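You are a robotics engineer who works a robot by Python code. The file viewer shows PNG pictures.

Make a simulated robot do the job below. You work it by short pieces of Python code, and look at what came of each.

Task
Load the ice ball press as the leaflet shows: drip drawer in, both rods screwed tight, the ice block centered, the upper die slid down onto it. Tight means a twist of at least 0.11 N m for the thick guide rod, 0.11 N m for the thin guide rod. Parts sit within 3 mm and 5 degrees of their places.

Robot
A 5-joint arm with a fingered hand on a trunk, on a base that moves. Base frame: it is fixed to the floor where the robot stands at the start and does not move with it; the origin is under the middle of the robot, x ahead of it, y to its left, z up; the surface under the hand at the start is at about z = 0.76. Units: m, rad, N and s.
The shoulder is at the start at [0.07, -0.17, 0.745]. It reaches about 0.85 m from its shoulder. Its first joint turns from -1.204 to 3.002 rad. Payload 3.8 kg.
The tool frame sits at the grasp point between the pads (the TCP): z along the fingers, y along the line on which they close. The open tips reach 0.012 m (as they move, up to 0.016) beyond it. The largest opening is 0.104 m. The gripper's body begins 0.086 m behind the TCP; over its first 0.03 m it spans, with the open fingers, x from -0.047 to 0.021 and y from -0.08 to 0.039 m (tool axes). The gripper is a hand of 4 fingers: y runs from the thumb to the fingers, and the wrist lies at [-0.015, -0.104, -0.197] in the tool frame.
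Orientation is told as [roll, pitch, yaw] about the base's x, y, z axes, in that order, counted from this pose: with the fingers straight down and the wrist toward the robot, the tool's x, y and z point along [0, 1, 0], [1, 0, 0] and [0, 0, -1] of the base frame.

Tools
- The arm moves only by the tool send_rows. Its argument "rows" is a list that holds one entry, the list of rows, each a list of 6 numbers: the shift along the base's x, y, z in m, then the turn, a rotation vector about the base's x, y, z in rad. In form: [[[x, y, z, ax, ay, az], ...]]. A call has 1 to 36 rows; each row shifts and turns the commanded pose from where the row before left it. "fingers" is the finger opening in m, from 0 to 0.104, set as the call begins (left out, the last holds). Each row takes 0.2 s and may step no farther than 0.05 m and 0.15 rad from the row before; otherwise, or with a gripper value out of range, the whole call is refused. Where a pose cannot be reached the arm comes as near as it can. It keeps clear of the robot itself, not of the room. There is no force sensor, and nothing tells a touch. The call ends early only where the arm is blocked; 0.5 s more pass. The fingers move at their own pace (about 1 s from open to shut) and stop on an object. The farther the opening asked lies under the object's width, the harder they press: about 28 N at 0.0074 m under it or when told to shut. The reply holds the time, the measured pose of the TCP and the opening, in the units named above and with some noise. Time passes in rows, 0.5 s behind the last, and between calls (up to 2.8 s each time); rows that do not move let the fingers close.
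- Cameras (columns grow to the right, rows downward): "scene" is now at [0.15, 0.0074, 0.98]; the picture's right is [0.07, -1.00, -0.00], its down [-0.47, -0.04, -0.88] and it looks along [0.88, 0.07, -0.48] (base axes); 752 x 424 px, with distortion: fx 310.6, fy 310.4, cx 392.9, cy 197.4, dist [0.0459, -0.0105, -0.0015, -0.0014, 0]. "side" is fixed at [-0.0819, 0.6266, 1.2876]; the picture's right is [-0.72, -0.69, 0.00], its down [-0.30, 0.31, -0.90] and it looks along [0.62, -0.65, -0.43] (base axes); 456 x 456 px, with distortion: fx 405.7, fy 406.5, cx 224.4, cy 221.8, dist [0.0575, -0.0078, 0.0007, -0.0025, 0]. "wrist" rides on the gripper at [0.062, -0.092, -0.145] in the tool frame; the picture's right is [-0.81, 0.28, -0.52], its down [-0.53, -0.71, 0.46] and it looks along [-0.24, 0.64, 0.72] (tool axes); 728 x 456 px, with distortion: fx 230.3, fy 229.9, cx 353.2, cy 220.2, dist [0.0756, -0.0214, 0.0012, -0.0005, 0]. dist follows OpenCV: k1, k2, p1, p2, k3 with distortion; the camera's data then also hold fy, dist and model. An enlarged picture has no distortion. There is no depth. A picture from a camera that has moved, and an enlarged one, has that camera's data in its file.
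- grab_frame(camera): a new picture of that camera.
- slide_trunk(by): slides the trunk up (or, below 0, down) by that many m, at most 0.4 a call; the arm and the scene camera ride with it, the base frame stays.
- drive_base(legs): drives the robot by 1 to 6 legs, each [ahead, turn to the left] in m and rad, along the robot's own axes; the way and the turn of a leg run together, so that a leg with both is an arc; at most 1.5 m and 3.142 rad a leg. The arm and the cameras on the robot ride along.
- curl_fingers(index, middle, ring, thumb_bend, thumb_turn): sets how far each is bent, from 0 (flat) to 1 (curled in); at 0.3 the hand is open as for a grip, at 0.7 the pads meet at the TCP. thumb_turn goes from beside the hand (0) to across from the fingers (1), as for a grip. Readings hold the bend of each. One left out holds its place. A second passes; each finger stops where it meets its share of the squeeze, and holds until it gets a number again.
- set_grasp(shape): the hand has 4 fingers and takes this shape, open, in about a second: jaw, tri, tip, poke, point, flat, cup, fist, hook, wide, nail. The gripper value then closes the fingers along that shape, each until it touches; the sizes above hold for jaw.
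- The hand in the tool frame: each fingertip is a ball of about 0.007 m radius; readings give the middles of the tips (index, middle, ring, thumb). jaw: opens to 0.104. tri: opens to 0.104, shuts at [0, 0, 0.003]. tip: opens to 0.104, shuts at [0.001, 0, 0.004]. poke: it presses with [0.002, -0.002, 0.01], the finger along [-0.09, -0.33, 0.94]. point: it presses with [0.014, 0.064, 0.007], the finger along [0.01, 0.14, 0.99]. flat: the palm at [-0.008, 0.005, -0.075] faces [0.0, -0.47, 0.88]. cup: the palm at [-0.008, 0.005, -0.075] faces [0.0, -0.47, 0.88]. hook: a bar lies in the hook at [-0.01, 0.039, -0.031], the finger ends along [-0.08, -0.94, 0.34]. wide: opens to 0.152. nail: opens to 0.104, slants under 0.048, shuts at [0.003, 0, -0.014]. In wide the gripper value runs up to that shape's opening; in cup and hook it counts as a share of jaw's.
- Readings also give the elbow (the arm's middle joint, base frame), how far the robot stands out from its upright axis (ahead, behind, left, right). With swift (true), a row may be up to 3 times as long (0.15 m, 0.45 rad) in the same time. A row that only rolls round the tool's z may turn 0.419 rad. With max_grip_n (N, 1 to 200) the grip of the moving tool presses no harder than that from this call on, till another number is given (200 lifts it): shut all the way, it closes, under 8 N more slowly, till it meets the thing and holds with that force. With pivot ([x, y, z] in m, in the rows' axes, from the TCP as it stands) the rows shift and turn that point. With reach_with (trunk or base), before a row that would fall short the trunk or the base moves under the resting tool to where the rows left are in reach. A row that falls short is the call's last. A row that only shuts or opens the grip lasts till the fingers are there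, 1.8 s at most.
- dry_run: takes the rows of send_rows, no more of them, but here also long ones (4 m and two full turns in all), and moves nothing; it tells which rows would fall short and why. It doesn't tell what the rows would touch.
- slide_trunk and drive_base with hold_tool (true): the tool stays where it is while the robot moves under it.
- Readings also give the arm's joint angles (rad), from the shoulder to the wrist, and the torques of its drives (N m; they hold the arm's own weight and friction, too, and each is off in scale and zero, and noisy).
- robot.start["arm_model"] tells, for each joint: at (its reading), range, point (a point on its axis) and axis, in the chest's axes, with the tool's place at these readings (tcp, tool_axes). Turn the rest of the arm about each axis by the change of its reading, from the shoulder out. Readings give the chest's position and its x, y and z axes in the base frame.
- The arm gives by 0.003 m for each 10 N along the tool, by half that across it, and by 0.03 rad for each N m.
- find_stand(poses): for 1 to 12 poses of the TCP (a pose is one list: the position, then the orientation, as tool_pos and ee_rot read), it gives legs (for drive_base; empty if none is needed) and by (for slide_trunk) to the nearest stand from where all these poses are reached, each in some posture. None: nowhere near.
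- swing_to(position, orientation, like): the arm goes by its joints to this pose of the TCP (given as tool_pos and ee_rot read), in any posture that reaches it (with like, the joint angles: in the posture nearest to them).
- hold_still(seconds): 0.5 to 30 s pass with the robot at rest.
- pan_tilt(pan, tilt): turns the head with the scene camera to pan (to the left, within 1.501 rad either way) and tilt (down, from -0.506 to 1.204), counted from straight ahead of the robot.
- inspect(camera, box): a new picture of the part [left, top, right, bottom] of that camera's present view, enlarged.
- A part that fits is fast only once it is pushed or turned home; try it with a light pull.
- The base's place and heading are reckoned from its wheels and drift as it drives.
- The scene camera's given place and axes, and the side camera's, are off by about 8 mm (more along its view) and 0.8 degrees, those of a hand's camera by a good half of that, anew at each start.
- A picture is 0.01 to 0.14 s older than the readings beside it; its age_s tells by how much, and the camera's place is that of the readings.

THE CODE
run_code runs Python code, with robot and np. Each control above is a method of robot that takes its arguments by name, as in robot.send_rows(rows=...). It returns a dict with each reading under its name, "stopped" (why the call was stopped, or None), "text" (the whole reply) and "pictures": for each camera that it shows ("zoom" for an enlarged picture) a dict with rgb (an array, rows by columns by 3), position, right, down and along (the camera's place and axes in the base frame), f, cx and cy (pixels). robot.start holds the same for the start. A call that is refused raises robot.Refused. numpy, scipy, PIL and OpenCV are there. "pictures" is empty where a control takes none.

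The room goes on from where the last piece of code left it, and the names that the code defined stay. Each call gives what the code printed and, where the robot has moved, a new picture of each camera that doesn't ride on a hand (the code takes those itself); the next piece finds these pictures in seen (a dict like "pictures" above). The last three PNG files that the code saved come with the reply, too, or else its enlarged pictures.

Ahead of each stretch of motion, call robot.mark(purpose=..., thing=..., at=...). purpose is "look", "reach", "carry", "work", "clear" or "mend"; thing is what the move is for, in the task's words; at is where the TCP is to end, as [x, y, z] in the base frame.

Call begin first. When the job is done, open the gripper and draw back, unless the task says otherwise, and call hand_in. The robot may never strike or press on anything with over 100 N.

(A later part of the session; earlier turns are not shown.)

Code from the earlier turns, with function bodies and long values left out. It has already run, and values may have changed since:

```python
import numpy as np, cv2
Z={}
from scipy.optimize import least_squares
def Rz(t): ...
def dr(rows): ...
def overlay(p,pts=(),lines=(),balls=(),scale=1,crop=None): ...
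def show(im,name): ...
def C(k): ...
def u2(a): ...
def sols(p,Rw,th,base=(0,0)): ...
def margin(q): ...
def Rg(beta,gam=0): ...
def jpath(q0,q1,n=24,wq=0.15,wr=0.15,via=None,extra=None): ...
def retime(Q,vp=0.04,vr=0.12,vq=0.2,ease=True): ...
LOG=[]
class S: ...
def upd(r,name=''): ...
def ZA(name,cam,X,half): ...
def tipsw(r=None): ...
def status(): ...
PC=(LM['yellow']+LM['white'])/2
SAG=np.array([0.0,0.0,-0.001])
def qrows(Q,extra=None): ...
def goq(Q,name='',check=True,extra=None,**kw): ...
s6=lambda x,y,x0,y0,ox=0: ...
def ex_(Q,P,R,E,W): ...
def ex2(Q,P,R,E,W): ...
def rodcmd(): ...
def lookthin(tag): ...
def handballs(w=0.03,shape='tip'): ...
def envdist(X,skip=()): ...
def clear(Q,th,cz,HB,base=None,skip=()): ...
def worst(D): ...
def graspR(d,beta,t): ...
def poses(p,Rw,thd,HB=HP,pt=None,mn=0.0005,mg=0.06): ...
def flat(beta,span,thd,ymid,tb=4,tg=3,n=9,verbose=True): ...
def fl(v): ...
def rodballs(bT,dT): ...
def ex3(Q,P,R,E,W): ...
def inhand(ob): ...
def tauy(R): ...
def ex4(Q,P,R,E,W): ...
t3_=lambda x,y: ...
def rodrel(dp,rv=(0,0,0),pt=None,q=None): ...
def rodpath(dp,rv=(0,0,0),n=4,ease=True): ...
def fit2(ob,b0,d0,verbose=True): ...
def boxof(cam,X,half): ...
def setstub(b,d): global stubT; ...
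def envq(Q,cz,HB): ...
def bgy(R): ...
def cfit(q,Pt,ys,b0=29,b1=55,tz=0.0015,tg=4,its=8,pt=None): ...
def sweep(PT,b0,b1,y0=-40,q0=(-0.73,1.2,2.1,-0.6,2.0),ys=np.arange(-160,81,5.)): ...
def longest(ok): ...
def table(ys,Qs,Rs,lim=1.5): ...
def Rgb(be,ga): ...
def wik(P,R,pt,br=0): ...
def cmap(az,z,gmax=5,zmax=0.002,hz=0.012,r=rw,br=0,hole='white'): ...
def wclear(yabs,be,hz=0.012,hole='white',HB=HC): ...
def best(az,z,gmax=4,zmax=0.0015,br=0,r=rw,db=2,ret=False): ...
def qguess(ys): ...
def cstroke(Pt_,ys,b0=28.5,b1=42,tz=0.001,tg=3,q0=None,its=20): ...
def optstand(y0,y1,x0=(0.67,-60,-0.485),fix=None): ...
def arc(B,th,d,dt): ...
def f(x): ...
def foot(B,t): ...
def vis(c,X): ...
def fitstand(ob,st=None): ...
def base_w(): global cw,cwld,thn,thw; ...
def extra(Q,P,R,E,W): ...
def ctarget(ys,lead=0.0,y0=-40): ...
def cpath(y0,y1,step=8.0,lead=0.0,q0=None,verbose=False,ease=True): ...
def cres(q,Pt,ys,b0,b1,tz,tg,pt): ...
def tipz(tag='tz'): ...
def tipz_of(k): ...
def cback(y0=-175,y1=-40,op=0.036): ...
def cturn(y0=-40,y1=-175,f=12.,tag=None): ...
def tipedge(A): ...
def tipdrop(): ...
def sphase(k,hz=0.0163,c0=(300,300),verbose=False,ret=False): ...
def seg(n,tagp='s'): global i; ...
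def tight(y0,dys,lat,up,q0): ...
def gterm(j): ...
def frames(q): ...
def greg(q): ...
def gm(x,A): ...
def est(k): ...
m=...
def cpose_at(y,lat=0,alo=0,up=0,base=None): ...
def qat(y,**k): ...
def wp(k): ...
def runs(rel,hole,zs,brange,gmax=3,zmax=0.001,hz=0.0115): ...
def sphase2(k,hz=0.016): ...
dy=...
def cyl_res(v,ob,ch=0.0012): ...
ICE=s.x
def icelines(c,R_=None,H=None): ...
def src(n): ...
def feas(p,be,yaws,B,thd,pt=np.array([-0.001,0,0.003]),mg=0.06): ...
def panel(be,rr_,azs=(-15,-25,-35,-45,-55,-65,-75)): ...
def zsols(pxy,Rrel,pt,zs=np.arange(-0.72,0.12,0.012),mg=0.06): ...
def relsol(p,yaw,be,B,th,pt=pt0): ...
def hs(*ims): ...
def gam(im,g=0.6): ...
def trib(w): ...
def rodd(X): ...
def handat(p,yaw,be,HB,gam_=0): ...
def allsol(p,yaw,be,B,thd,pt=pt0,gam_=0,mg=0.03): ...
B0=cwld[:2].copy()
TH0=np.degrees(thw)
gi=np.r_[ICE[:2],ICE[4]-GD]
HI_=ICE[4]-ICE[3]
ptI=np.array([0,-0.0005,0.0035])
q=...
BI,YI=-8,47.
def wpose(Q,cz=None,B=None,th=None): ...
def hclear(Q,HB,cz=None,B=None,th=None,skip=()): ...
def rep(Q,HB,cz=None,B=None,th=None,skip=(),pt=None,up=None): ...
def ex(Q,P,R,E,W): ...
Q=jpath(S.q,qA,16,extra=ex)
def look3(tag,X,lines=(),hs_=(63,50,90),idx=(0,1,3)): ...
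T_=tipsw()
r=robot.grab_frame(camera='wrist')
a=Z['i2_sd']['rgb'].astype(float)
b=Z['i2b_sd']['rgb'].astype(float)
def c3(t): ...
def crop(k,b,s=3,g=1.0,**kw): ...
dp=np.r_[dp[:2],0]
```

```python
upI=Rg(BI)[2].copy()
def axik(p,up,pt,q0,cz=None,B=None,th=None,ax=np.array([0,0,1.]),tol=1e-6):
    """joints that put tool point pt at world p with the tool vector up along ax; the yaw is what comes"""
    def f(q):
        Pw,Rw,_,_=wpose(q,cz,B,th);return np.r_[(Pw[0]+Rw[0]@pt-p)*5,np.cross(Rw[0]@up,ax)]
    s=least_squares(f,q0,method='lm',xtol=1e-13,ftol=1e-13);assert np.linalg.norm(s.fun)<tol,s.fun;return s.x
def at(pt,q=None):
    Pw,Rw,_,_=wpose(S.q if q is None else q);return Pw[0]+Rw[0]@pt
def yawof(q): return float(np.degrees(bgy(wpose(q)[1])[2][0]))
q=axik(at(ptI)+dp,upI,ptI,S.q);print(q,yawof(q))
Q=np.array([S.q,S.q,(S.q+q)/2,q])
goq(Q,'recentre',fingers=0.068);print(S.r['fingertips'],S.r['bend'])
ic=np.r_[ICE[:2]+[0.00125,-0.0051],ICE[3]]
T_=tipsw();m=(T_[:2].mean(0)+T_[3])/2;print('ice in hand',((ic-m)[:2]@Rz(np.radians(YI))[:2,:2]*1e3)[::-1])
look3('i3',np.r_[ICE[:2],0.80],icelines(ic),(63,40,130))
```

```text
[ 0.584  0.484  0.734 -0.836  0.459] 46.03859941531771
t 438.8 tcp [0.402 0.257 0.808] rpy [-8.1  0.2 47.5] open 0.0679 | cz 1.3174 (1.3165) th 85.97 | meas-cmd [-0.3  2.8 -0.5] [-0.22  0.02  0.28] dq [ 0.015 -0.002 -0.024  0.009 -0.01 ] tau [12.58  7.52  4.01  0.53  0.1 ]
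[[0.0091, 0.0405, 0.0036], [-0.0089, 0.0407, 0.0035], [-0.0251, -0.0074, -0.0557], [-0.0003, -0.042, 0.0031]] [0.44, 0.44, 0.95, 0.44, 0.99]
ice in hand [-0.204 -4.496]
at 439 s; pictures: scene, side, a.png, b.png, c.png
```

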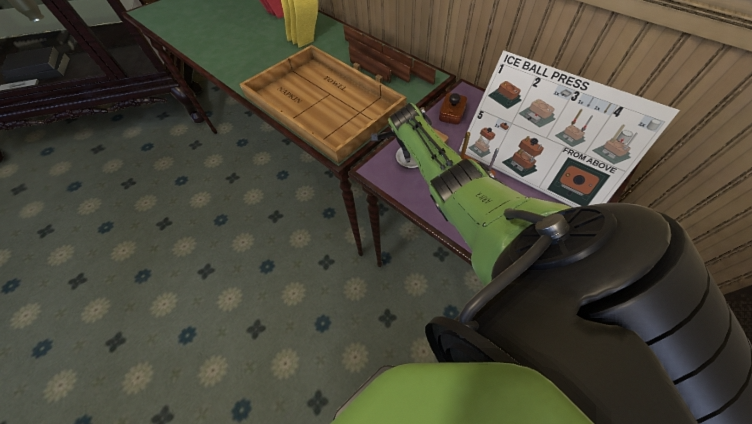

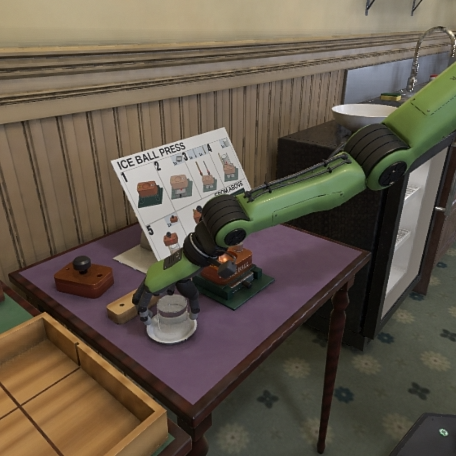

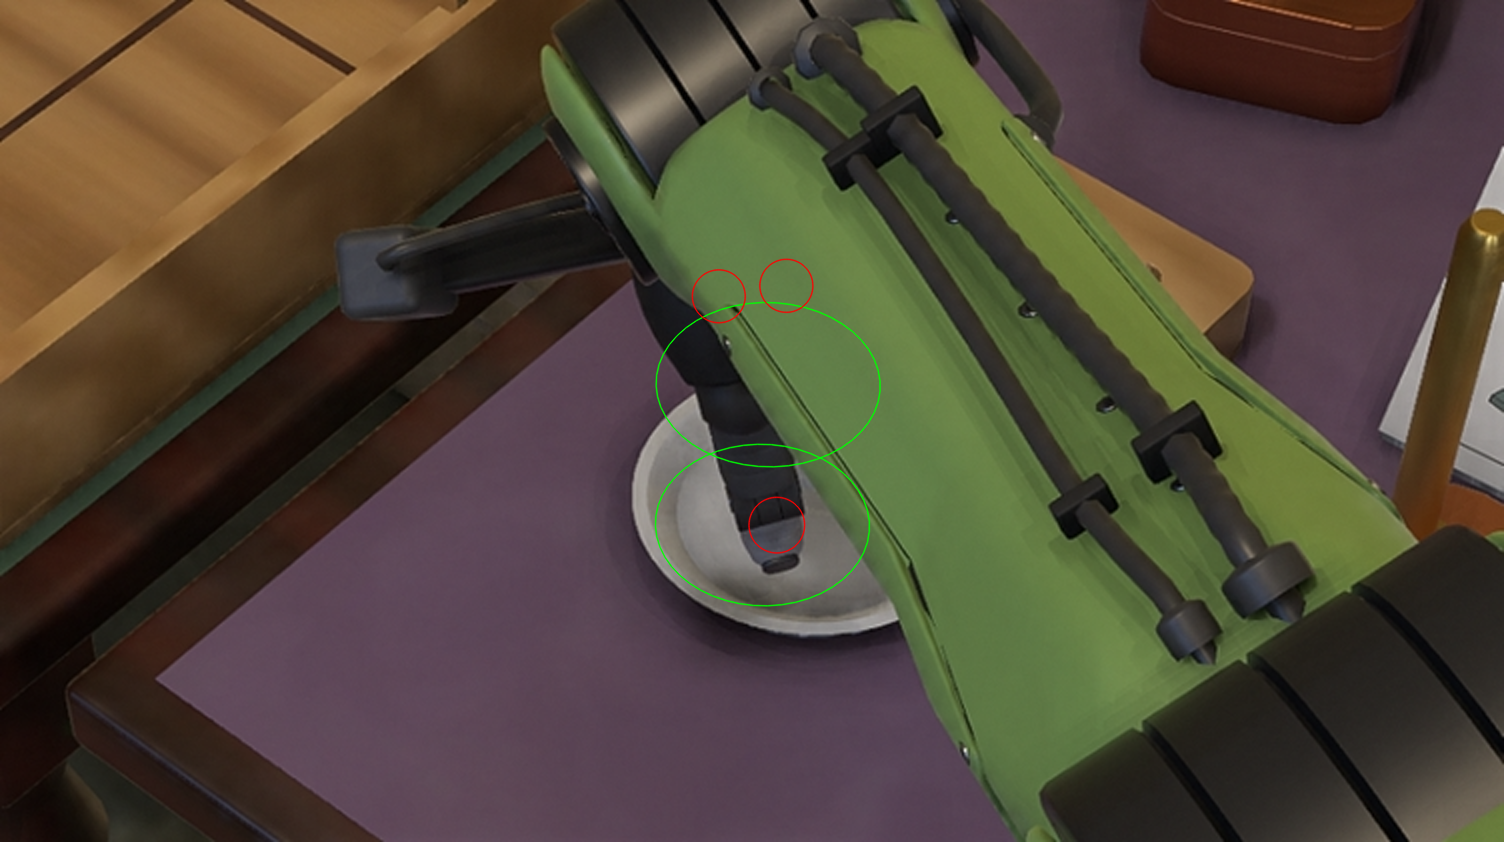

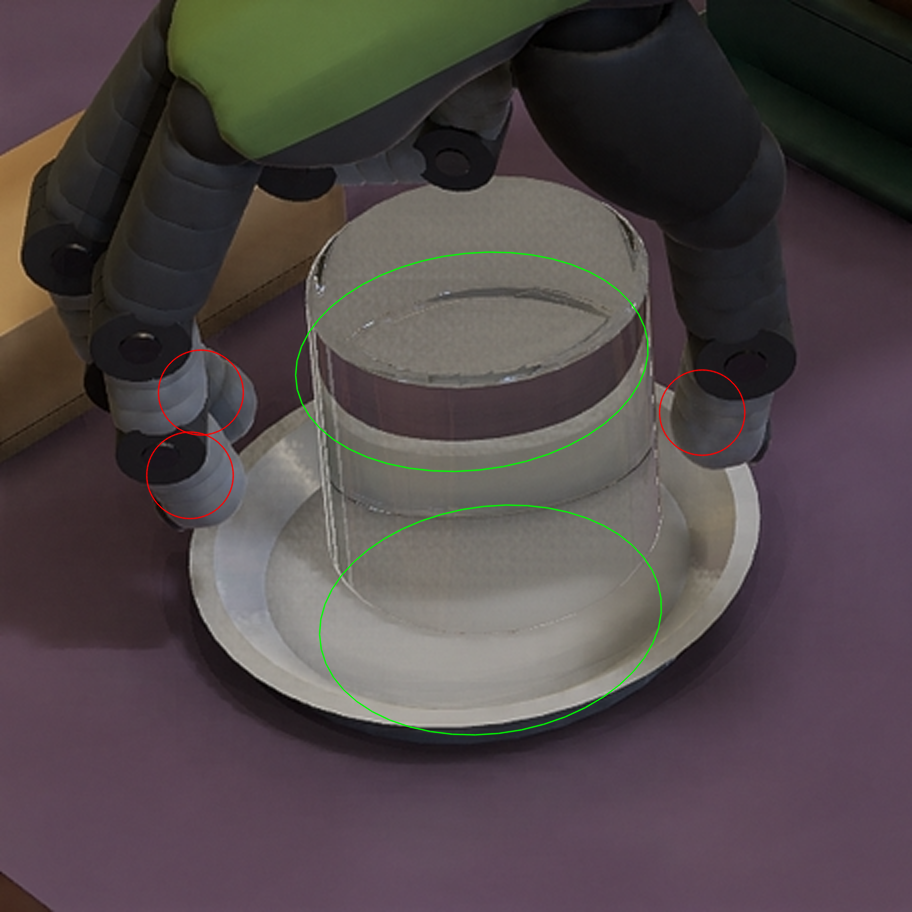

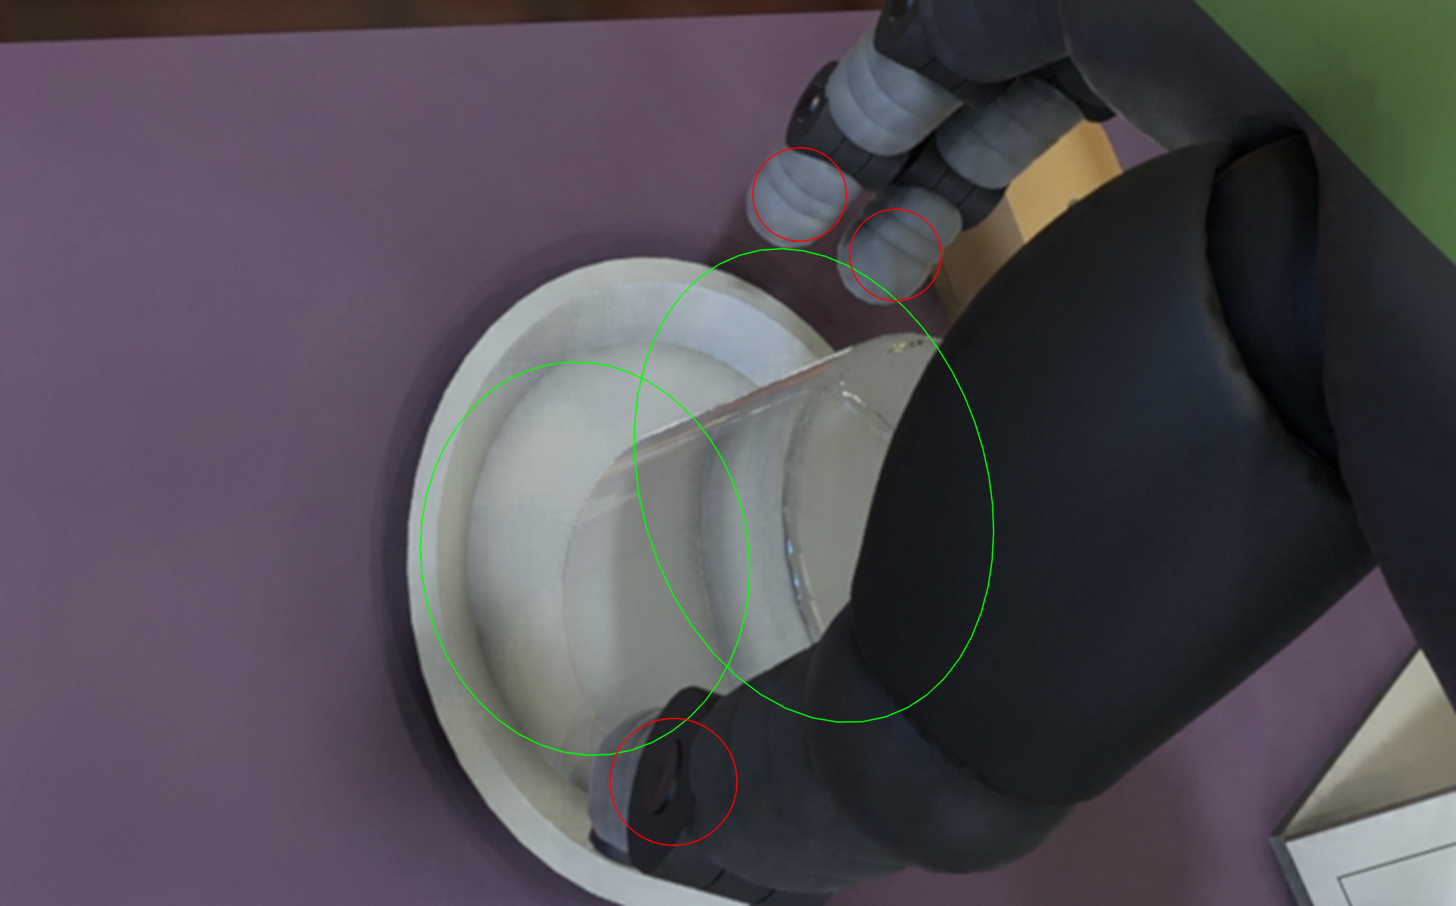

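```python
last=None
for n,r in LOG:
    if 'fingertips' not in r:continue
    t=np.array(r['fingertips'])*1e3;key=(r['shape'],round(r['opening']*1e3*1.0))
    if last is None or key[0]!=last[0] or abs(key[1]-last[1])>=1:
        print('%6.1f %-22s %-4s op %.1f'%(r['clock'],n[:22],r['shape'],r['opening']*1e3),t[0].round(1),t[1].round(1) if r['shape']!='tip' else '',t[3].round(1),r['bend']);last=key
```

```text
79.5 release                tri  op 30.4 [ 9.4 21.5  4.2] [-9.1 21.9  3.5] [  0.5 -23.    3.3] [0.58, 0.59, 0.95, 0.58, 1.0]
 184.9 lift                   tri  op 38.4 [ 8.9 27.3  3.8] [-9.1 27.   3.6] [ -1.2 -26.6   3.7] [0.55, 0.55, 0.95, 0.56, 1.0]
 185.8 shape                  tip  op 95.9 [ 0.9 56.3  3.2]  [  0.  -58.7   2.1] [0.32, 0.91, 0.95, 0.33, 0.97]
 197.4 narrow                 tip  op 65.3 [ 0.4 41.3  4.3]  [  0.1 -38.7   3. ] [0.43, 0.93, 0.95, 0.48, 0.99]
 199.8 trunk                  tip  op 37.6 [ 0.  25.1  3.3]  [  0.4 -27.2   2.3] [0.55, 0.93, 0.95, 0.57, 1.0]
 201.3 grip                   tip  op 14.0 [ 1.  15.   3.7]  [  0.  -15.4   3.2] [0.63, 0.96, 0.99, 0.64, 1.0]
 203.8 twist                  tip  op 12.7 [-0.3 13.1  3.7]  [ -1.2 -13.4   2.3] [0.64, 1.0, 1.0, 0.64, 1.0]
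 206.1 grip                   tip  op 38.5 [ 0.3 26.8  4.9]  [ -0.1 -26.    1.3] [0.55, 0.94, 0.96, 0.55, 1.0]
 206.6 still                  tip  op 38.8 [ 0.3 26.8  4.9]  [ -0.1 -26.    1.3] [0.55, 0.93, 0.95, 0.54, 1.0]
 209.7 grip                   tip  op 15.2 [ 0.8 14.4  3.3]  [ -0.7 -13.6   1.6] [0.64, 0.97, 0.99, 0.64, 1.0]
 211.8 still                  tip  op 14.5 [ 0.7 14.7  3.5]  [ -2.9 -13.8   1.8] [0.64, 1.0, 1.0, 0.64, 1.0]
 214.7 grip                   tip  op 34.4 [-0.2 23.9  4.1]  [ -1.2 -26.    4. ] [0.56, 0.94, 0.95, 0.56, 1.0]
 219.5 grip                   tip  op 17.8 [ 3.4 13.3  3.6]  [ -0.5 -15.    2.2] [0.65, 0.94, 0.96, 0.63, 1.0]
 220.9 twist                  tip  op 13.6 [ 2.1 15.7  4.7]  [ -6.  -11.8   1.1] [0.64, 1.0, 1.0, 0.63, 1.0]
 222.9 still                  tip  op 16.1 [ 0.5 10.6  3.4]  [16.2  1.6 -5.2] [0.69, 1.0, 1.0, 0.64, 0.94]
 223.5 still                  tip  op 11.8 [2.2 6.2 1.4]  [ 8.6  0.3 -3.2] [0.71, 1.0, 1.0, 0.68, 0.98]
 224.0 still                  tip  op 7.8 [1.6 3.5 1.2]  [11.   0.9 -2.2] [0.72, 1.0, 1.0, 0.69, 0.97]
 225.5 grip                   tip  op 41.7 [-0.3 28.2  4.3]  [  0.  -27.8   3.1] [0.54, 0.93, 0.95, 0.53, 1.0]
 232.4 to thin                tip  op 24.5 [ 0.  19.3  4.8]  [ -0.3 -21.4   3.5] [0.59, 0.93, 0.95, 0.61, 1.0]
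 235.2 grip                   tip  op 5.2 [0.5 9.2 4.5]  [ 0.  -9.1  3.3] [0.68, 0.97, 0.99, 0.69, 1.0]
 242.8 trunk                  tip  op 0.2 [1.  5.7 4.3]  [-1.5 -5.7  3.1] [0.7, 0.95, 0.96, 0.7, 1.0]
 245.2 to fallen              tip  op 29.1 [-0.2 22.   4.4]  [  0.5 -23.8   2.4] [0.57, 0.93, 0.95, 0.57, 1.0]
 249.9 trunk                  tip  op 29.5 [-0.2 22.   4.4]  [  0.5 -23.8   2.4] [0.57, 0.93, 0.95, 0.57, 1.0]
 251.4 grip                   tip  op 15.1 [ 0.4 13.3  3.7]  [  0.1 -16.3   1.6] [0.65, 0.97, 0.99, 0.63, 1.0]
 255.4 grip                   tip  op 13.7 [ 1.1 13.1  4.6]  [ -0.5 -14.9   2. ] [0.65, 1.0, 1.0, 0.63, 1.0]
 263.9 thin_down2             tip  op 13.2 [ 1.8 12.6  3.4]  [ -3.2 -14.6   2.5] [0.65, 1.0, 1.0, 0.63, 1.0]
 264.7 ease                   tip  op 14.6 [ 1.1 14.3  4.3]  [  3.2 -16.2   3.4] [0.65, 1.0, 1.0, 0.63, 1.0]
 269.7 grip                   tip  op 36.3 [-0.4 24.8  4. ]  [  0.1 -25.7   3.2] [0.55, 0.94, 0.95, 0.56, 1.0]
 277.2 grip                   tip  op 0.7 [1.2 6.6 4.9]  [  1.5 -10.1   3.1] [0.68, 0.97, 0.99, 0.68, 1.0]
 281.7 stroke                 tip  op 0.0 [ 3.7 -8.9 -0.1]  [-7.2 -4.2  1.9] [0.74, 1.0, 1.0, 0.7, 1.0]
 292.8 over_thin              tip  op 34.6 [-0.1 26.   3.9]  [ -0.2 -26.    3.5] [0.55, 0.93, 0.95, 0.57, 1.0]
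 298.9 grip                   tip  op 15.0 [-0.1 15.5  3.5]  [ -0.1 -14.8   2.5] [0.63, 0.96, 0.98, 0.64, 1.0]
 301.4 stroke                 tip  op 13.0 [ 1.1 14.9  4. ]  [  1.1 -15.4   3.4] [0.63, 1.0, 1.0, 0.65, 1.0]
 303.6 stroke                 tip  op 12.1 [ 0.8 13.9  4.3]  [  0.2 -15.    3.5] [0.64, 1.0, 1.0, 0.66, 1.0]
 309.0 back                   tip  op 36.0 [ 1.6 26.3  3.6]  [ -0.3 -26.1   3.5] [0.55, 0.93, 0.95, 0.56, 1.0]
 310.7 grip                   tip  op 16.2 [ 1.3 17.2  4.5]  [  0.1 -13.9   2.5] [0.62, 0.96, 0.99, 0.65, 1.0]
 314.9 stroke                 tip  op 14.2 [ 0.4 14.5  4.7]  [  0.9 -16.1   3.7] [0.64, 1.0, 1.0, 0.66, 1.0]
 320.4 back                   tip  op 36.8 [ 0.  25.6  3.2]  [ -0.2 -26.1   3.1] [0.56, 0.93, 0.95, 0.56, 1.0]
 322.1 grip                   tip  op 19.0 [ 1.  15.7  3.6]  [ -0.5 -16.3   2.2] [0.63, 0.97, 0.99, 0.63, 1.0]
 326.3 stroke                 tip  op 18.4 [ 1.2 12.6  3.5]  [ -0.5 -16.3   2.2] [0.65, 1.0, 1.0, 0.63, 1.0]
 331.7 back                   tip  op 35.2 [ 0.7 25.2  4.4]  [  0.9 -26.8   2.9] [0.56, 0.93, 0.95, 0.58, 1.0]
 333.2 grip                   tip  op 13.5 [ 0.6 16.1  4.3]  [  0.2 -15.    2.9] [0.62, 0.96, 0.99, 0.66, 1.0]
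 337.5 stroke                 tip  op 12.9 [ 0.2 13.5  4.3]  [  0.6 -16.4   3.8] [0.64, 1.0, 1.0, 0.66, 1.0]
 343.0 back                   tip  op 35.1 [-0.2 25.1  4.3]  [  0.2 -25.7   2.7] [0.56, 0.93, 0.95, 0.57, 1.0]
 344.5 grip                   tip  op 16.3 [ 0.9 15.5  3.7]  [  0.  -15.4   2.7] [0.63, 0.96, 0.98, 0.64, 1.0]
 354.2 back                   tip  op 36.4 [ 0.3 25.   3.7]  [  0.4 -25.9   3.1] [0.56, 0.93, 0.95, 0.56, 1.0]
 355.5 grip                   tip  op 15.7 [ 0.4 14.6  3.6]  [ -0.3 -15.2   2.9] [0.63, 0.94, 0.97, 0.64, 1.0]
 359.8 stroke                 tip  op 14.4 [ 0.8 12.6  3.7]  [ -0.1 -16.1   2.5] [0.65, 1.0, 1.0, 0.64, 1.0]
 365.5 back                   tip  op 37.3 [ 0.9 24.6  5.1]  [ -0.1 -25.6   2.9] [0.56, 0.93, 0.95, 0.55, 1.0]
 367.4 grip                   tip  op 16.8 [-0.3 14.8  3.9]  [ -0.4 -16.    2.3] [0.63, 0.96, 0.98, 0.63, 1.0]
 371.7 stroke                 tip  op 14.8 [ 0.6 12.5  3.9]  [ -0.2 -16.5   2.9] [0.64, 1.0, 1.0, 0.63, 1.0]
 377.2 back                   tip  op 35.4 [ 0.2 26.   3.5]  [  0.1 -26.2   2.8] [0.55, 0.93, 0.95, 0.56, 1.0]
 378.9 grip                   tip  op 20.1 [-0.5 15.6  3.1]  [  0.2 -13.5   1.5] [0.63, 0.96, 0.99, 0.64, 1.0]
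 380.8 stroke                 tip  op 17.7 [ 0.3 15.3  3.2]  [ -0.3 -16.1   2.1] [0.64, 1.0, 1.0, 0.64, 1.0]
 390.3 back                   tip  op 35.5 [ 0.  24.8  4.1]  [  0.5 -25.6   3.3] [0.56, 0.93, 0.95, 0.57, 1.0]
 391.8 grip                   tip  op 15.6 [ 0.4 15.2  4.9]  [ -0.3 -14.3   2.6] [0.63, 0.96, 0.98, 0.64, 1.0]
 392.9 stroke                 tip  op 13.7 [ 2.2 14.7  4.2]  [ -1.2 -15.9   2.7] [0.63, 1.0, 1.0, 0.65, 1.0]
 397.3 stroke                 tip  op 13.3 [-0.3 14.9  4.2]  [ -1.4 -14.8   3.1] [0.63, 1.0, 1.0, 0.65, 1.0]
 404.0 back                   tip  op 34.6 [-0.5 24.7  3.4]  [  0.2 -25.6   2.6] [0.55, 0.93, 0.95, 0.56, 1.0]
 406.8 grip                   tip  op 11.9 [ 0.4 15.   4.1]  [  0.9 -13.8   3.1] [0.63, 0.96, 0.98, 0.65, 1.0]
 408.3 twist                  tip  op 10.9 [ 1.6 14.9  5.1]  [-8.5 -9.6  0.1] [0.62, 1.0, 1.0, 0.65, 1.0]
 410.3 grip                   tip  op 36.7 [ 0.6 26.1  3.5]  [ -0.6 -27.7   2.1] [0.54, 0.94, 0.95, 0.56, 1.0]
 413.6 grip                   tip  op 11.3 [ 0.2 13.9  3.9]  [  0.3 -15.4   2.5] [0.64, 0.98, 1.0, 0.64, 1.0]
 416.2 twist                  tip  op 10.0 [2.4 7.1 2.3]  [12.7 -1.2 -1.8] [0.7, 1.0, 1.0, 0.66, 0.96]
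 417.7 grip                   tip  op 40.5 [ 0.7 26.1  4.1]  [  0.  -26.7   3.2] [0.55, 0.93, 0.95, 0.55, 1.0]
 421.8 centre                 tip  op 29.8 [ 0.5 21.4  4.5]  [ -0.2 -22.9   2.6] [0.58, 0.93, 0.95, 0.58, 1.0]
 423.3 grip                   tip  op 14.3 [ 0.  13.9  3.8]  [ -0.3 -15.6   2.7] [0.64, 0.97, 0.99, 0.64, 1.0]
 426.8 grip                   tip  op 35.9 [-0.2 26.4  4.9]  [ -0.4 -28.3   2.9] [0.55, 0.93, 0.96, 0.56, 1.0]
 429.8 tri                    tri  op 99.4 [ 7.6 56.9  2.9] [-8.6 52.8  4.6] [  0.1 -58.9   2.1] [0.31, 0.35, 0.95, 0.31, 0.97]
 433.3 over ice               tri  op 84.9 [ 8.8 48.6  3.9] [-8.8 49.3  4.1] [  0.5 -50.9   2.7] [0.37, 0.38, 0.95, 0.38, 0.98]
 437.3 grip ice               tri  op 52.4 [ 8.7 28.4  4.1] [-8.6 32.3  3.2] [ -0.6 -38.1   2.5] [0.53, 0.51, 0.95, 0.47, 0.99]
 438.8 recentre               tri  op 67.9 [ 9.1 40.5  3.6] [-8.9 40.7  3.5] [ -0.3 -42.    3.1] [0.44, 0.44, 0.95, 0.44, 0.99]
at 439 s; pictures: none, as the robot has not moved
```

```python
ic=np.array([0.426,0.234,ICE[3]])
ZA('i3b_sd','side',ic+[0,0,0.025],38);ZA('i3b_w','wrist',ic+[0,0,0.01],110);ZA('i3b_sc','scene',ic+[0,0,0.01],63)
sc0=np.r_[ICE[:2],0.772]
show(overlay(C('i3b_sd'),lines=icelines(ic),scale=3),'a.png');show(overlay(C('i3b_w'),lines=icelines(ic),scale=2),'b.png');show(overlay(C('i3b_sc'),lines=icelines(ic),scale=2),'c.png')
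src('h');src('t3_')
```

```text
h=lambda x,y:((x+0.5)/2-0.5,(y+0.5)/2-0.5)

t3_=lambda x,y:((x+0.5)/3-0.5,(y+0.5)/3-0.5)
at 439 s; pictures: a.png, b.png, c.png
```

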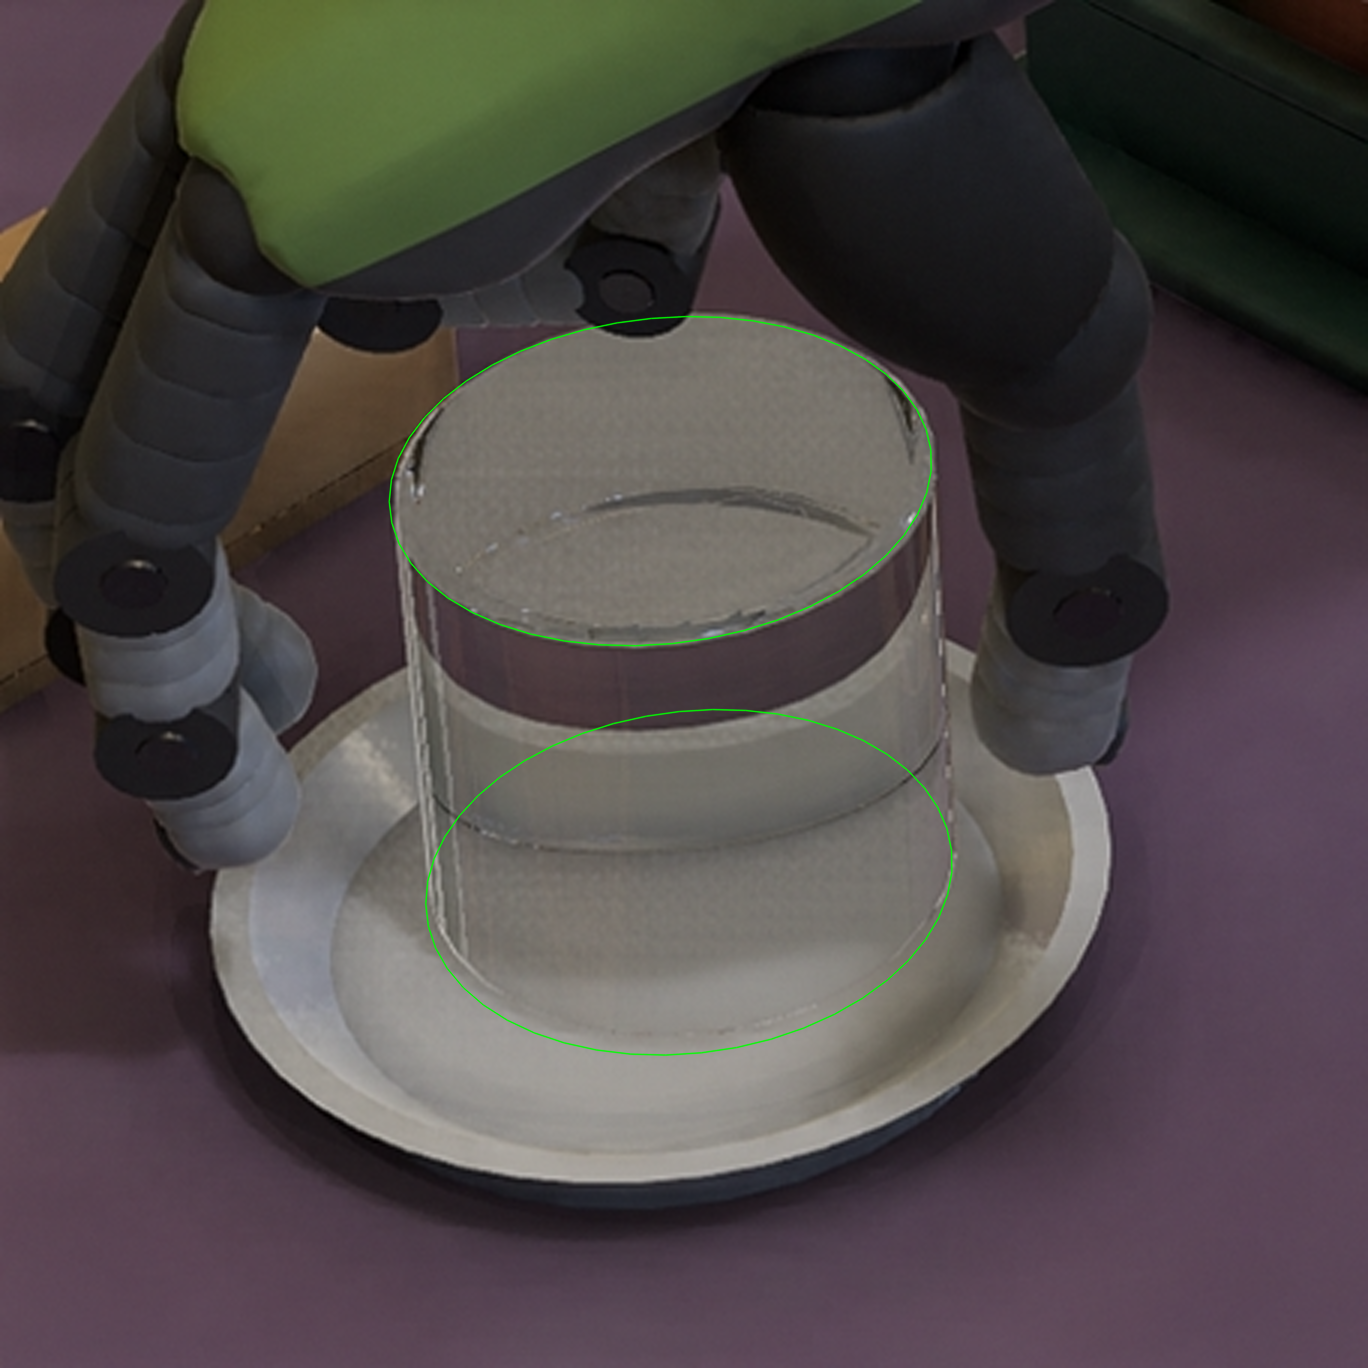

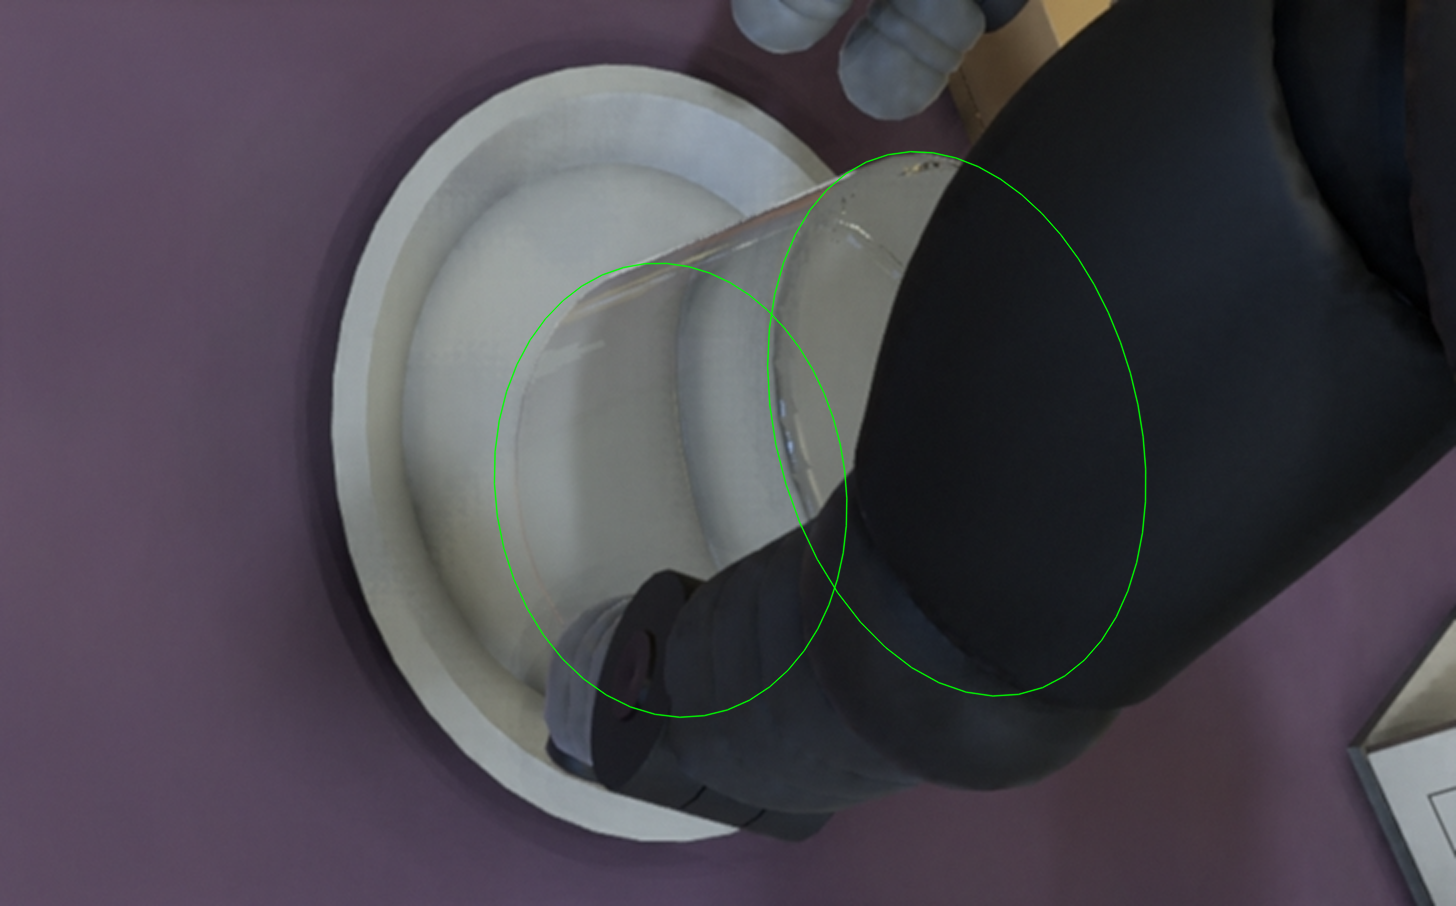

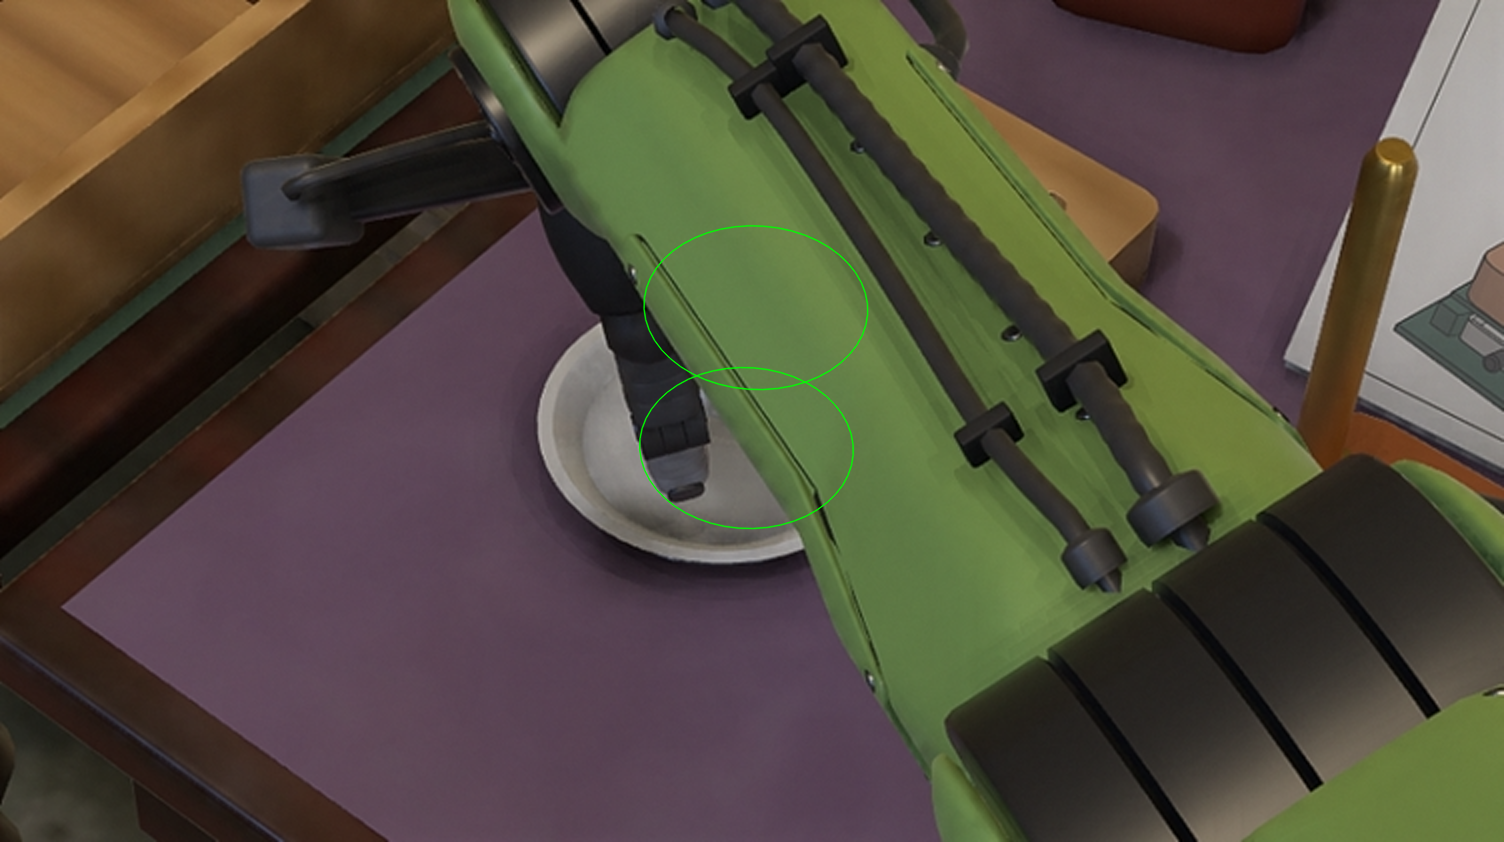

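```python
ic=np.array([0.4262,0.2335,ICE[3]])
def vballs(yi=33.6,ym=40,yr=27.7,yt=35.1):
    B=[]
    def seg(p,q,n):
        for t in np.linspace(0,1,n):B.append(tuple(np.array(p)*(1-t)+np.array(q)*t))
    for x,a,z in((6,yi,4),(-11,ym,4),(-28,yr,1)):
        k=(x,a+8*(1-(a-22)/40),z-15,8.3);m=(x,a/2+27,-36,9.5)
        seg((x,a,z,7.3),k,4);seg(k,m,4);seg(m,(x-(2 if x<-20 else 0),38,-72,12),4)
    a=yt;k=(0,-a-6*(1-(a-22)/40),-14,9.5);seg((0,-a,3,7.8),k,4);seg(k,(0,-a/2-25,-45,12),4);seg((0,-a/2-25,-45,12),(0,-45,-78,17),3)
    B+=[(-30,35,-80,14),(-12,10,-108,30),(-12,-30,-115,34),(-32,10,-100,15),(-32,-15,-101,15),(-15,-65,-145,42),(-15,-104,-197,52),(66,-98,-152,22),(30,-100,-170,18)]
    return np.array(B)/1000
BV=5.5;ptV=np.array([-0.0055,0,0.003]);upV=Rg(BV)[2].copy();GD=0.013
gi=np.r_[ic[:2],ICE[4]-GD];gp=np.r_[PC[:2],0.8265+HI_-GD]
print('pick',[(y,s_) for y in range(10,40,3) for s_ in allsol(gi,y,BV,B0,TH0,ptV,mg=0.1) if s_[0]>1.2])
HV=vballs();HV2=vballs(38,42,32,42)
for thd in(TH0,80,77,74,71):
    th=np.radians(thd);o=[]
    for y in np.arange(-50,45,5.):
        Rw=Rz(np.radians(y))@Rg(BV)
        for q,c in sols(gp-Rw@ptV-SAG,Rw,th,B0):
            if q[3]<-0.2 and q[0]>-0.5 and margin(q)>0.05 and c>1.1:
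                cl=[(rodd(gp+(H_[:,:3]-ptV)@Rw.T)-H_[:,3]).min()*1e3 for H_ in(HV,HV2)]
                o.append('%d:%.3f(m%.2f c%.0f/%.0f)'%(y,gp[2]-c,margin(q),*cl))
    print(thd,' '.join(o))
```

```text
pick [(13, (1.202, array([ 0.53,  0.59,  1.18, -1.36,  1.07]))), (16, (1.24, array([ 0.51,  0.57,  1.09, -1.22,  1.05]))), (19, (1.274, array([ 0.5 ,  0.55,  0.98, -1.09,  1.01]))), (22, (1.305, array([ 0.51,  0.53,  0.86, -0.95,  0.96]))), (25, (1.335, array([ 0.55,  0.51,  0.69, -0.8 ,  0.91]))), (28, (1.361, array([ 0.63,  0.49,  0.46, -0.61,  0.83])))]
84.78996502986767 -50:-0.508(m0.35 c-9/-8) -45:-0.513(m0.39 c-9/-9) -40:-0.519(m0.44 c-9/-9) -35:-0.526(m0.50 c-7/-7) -30:-0.533(m0.56 c-4/-4) -25:-0.541(m0.63 c-1/-1) -20:-0.550(m0.70 c3/3) -15:-0.560(m0.78 c6/6) -10:-0.570(m0.87 c9/9) -5:-0.582(m0.96 c10/10) 0:-0.595(m0.99 c10/10) 5:-0.611(m0.92 c11/11) 10:-0.630(m0.80 c11/11) 15:-0.653(m0.61 c11/11)
80 -40:-0.403(m0.11 c-9/-9) -35:-0.425(m0.20 c-7/-7) -30:-0.444(m0.29 c-4/-4) -25:-0.462(m0.39 c-1/-1) -20:-0.480(m0.48 c3/3) -15:-0.497(m0.58 c6/6) -10:-0.514(m0.68 c9/9) -5:-0.533(m0.79 c10/10) 0:-0.552(m0.91 c10/10) 5:-0.573(m1.01 c11/11) 10:-0.598(m0.97 c11/11) 15:-0.628(m0.79 c11/11) 20:-0.664(m0.40 c10/10)
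77 -25:-0.385(m0.18 c-1/-1) -20:-0.417(m0.31 c3/3) -15:-0.445(m0.43 c6/6) -10:-0.470(m0.55 c9/9) -5:-0.494(m0.67 c10/10) 0:-0.519(m0.80 c10/10) 5:-0.545(m0.94 c11/11) 10:-0.574(m0.96 c11/11) 15:-0.608(m0.90 c11/11) 20:-0.649(m0.57 c10/10)
74 -15:-0.369(m0.23 c6/6) -10:-0.411(m0.39 c9/9) -5:-0.446(m0.53 c10/10) 0:-0.479(m0.68 c10/10) 5:-0.511(m0.83 c11/11) 10:-0.546(m0.95 c11/11) 15:-0.584(m0.91 c11/11) 20:-0.631(m0.70 c10/10)
71 -10:-0.307(m0.12 c9/9) -5:-0.379(m0.35 c10/10) 0:-0.427(m0.53 c10/10) 5:-0.470(m0.70 c11/11) 10:-0.512(m0.88 c11/11) 15:-0.557(m0.89 c11/11) 20:-0.609(m0.83 c10/10)
at 439 s; pictures: none, as the robot has not moved
```

```python
def cyld(X,c,R_=0.0285,H=0.0534):
    d=np.linalg.norm(X[...,:2]-c[:2],axis=-1)-R_;h_=np.maximum(X[...,2]-c[2]-H,c[2]-X[...,2])
    return np.hypot(np.maximum(d,0),np.maximum(h_,0))+np.minimum(np.maximum(d,h_),0)
def icecl(Q,HB,c,cz=None):
    Pw,Rw,_,_=wpose(Q,cz);X=Pw[:,None]+np.einsum('nij,kj->nki',Rw,HB[:,:3]);return (cyld(X,c)-HB[:,3]).min(1)
ptV2=ptV+[0,-0.004,0]
qT=axik(gi+[0,0,0.030],upV,ptV2,np.array([0.51,0.53,0.86,-0.95,0.96]));print(qT,yawof(qT))
HBo=trib(0.103)
def ex(Q,P,R,E,W):
    return 4*np.maximum(0,0.010-icecl(Q,HBo,ic))[1:]
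Q=jpath(S.q,qT,10,extra=ex,via=np.vstack([np.linspace(S.q,axik(at(ptI)+[0.002,-0.002,0.02],upI,ptI,S.q),4)[:3],np.linspace(axik(at(ptI)+[0.002,-0.002,0.02],upI,ptI,S.q),qT,8)]))
Q2=retime(Q,vp=0.015,vr=0.11,vq=0.2);rep(Q2,HBo,skip=('ice',),pt=ptV);print((icecl(Q2,HBo,ic)*1e3).round(1),(icecl(Q2[:2],trib(0.083),ic)*1e3).round(1));print(dr(qrows(Q2)[0]))
```

```text
[ 0.52   0.54   0.905 -1.016  0.984] 20.205920710202513
0 [0.418 0.245 0.805] b -8.0 g 0.0 yaw 46.0 [ 0.58  0.48  0.73 -0.84  0.46] table 33 
1 [0.419 0.244 0.808] b -6.6 g -0.2 yaw 43.5 [ 0.58  0.49  0.75 -0.85  0.51] table 37 
2 [0.421 0.242 0.814] b -3.9 g -0.5 yaw 38.3 [ 0.56  0.5   0.79 -0.89  0.62] table 43 
3 [0.424 0.24  0.819] b -1.2 g -0.5 yaw 33.2 [ 0.55  0.51  0.82 -0.93  0.72] stand 45 
4 [0.426 0.238 0.825] b 1.5 g -0.4 yaw 28.0 [ 0.54  0.52  0.86 -0.96  0.83] stand 47 
5 [0.429 0.236 0.831] b 4.2 g -0.2 yaw 22.8 [ 0.53  0.53  0.89 -1.    0.93] stand 49 
6 [0.43  0.235 0.834] b 5.5 g 0.0 yaw 20.2 [ 0.52  0.54  0.91 -1.02  0.98] stand 50 
[16.6 16.4 15.7 14.9 15.1 16.9 18.3] [7.5 7.1]
every row is in reach
at 439 s; pictures: scene, side
```

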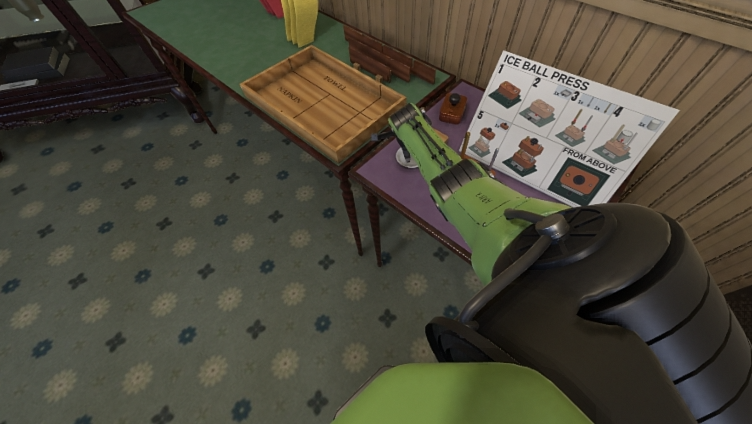

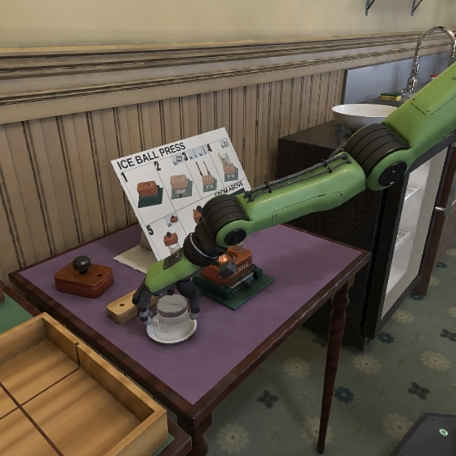

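```python
robot.mark(purpose='mend',thing='ice block',at=[round(float(v),3) for v in gi+[0.005,0.002,0.003]])
goq(Q2,'over ice 2',fingers=0.083);print(S.r['fingertips'],S.r['bend'])
upd(robot.curl_fingers(index=0.495,middle=0.44,ring=0.548),'V');status();print(S.r['fingertips'],S.r['bend'],S.r['shape'])
look3('i4',ic+[0,0,0.06],icelines(ic),(63,45,130),idx=(0,1,2,3))
```

```text
t 440.3 tcp [0.417 0.247 0.837] rpy [ 5.4  0.2 21.6] open 0.0833 | cz 1.3174 (1.3165) th 85.97 | meas-cmd [-0.1  2.6 -1.7] [-0.14  0.19  0.22] dq [ 0.012 -0.002 -0.02   0.007 -0.008] tau [11.3   8.72  4.    0.39  0.09]
[[0.0094, 0.049, 0.0045], [-0.0083, 0.0489, 0.0036], [-0.0251, -0.0074, -0.0557], [-0.0003, -0.0487, 0.0023]] [0.38, 0.38, 0.95, 0.38, 0.99]
t 441.5 tcp [0.417 0.247 0.837] rpy [ 5.6  0.2 21.5] open 0.0686 | cz 1.3174 (1.3165) th 85.97 | meas-cmd [ 0.2  2.7 -1.8] [-0.01  0.18  0.1 ] dq [ 0.014 -0.002 -0.022  0.009 -0.008] tau [11.76  8.18  3.82  0.48  0.06]
[[0.0057, 0.0336, 0.0042], [-0.0103, 0.0407, 0.0041], [-0.0269, -0.002, -0.0387], [-0.0003, -0.0487, 0.0023]] [0.49, 0.44, 0.85, 0.38, 0.99] fingers
at 441 s; pictures: scene, side, a.png, b.png, c.png
```

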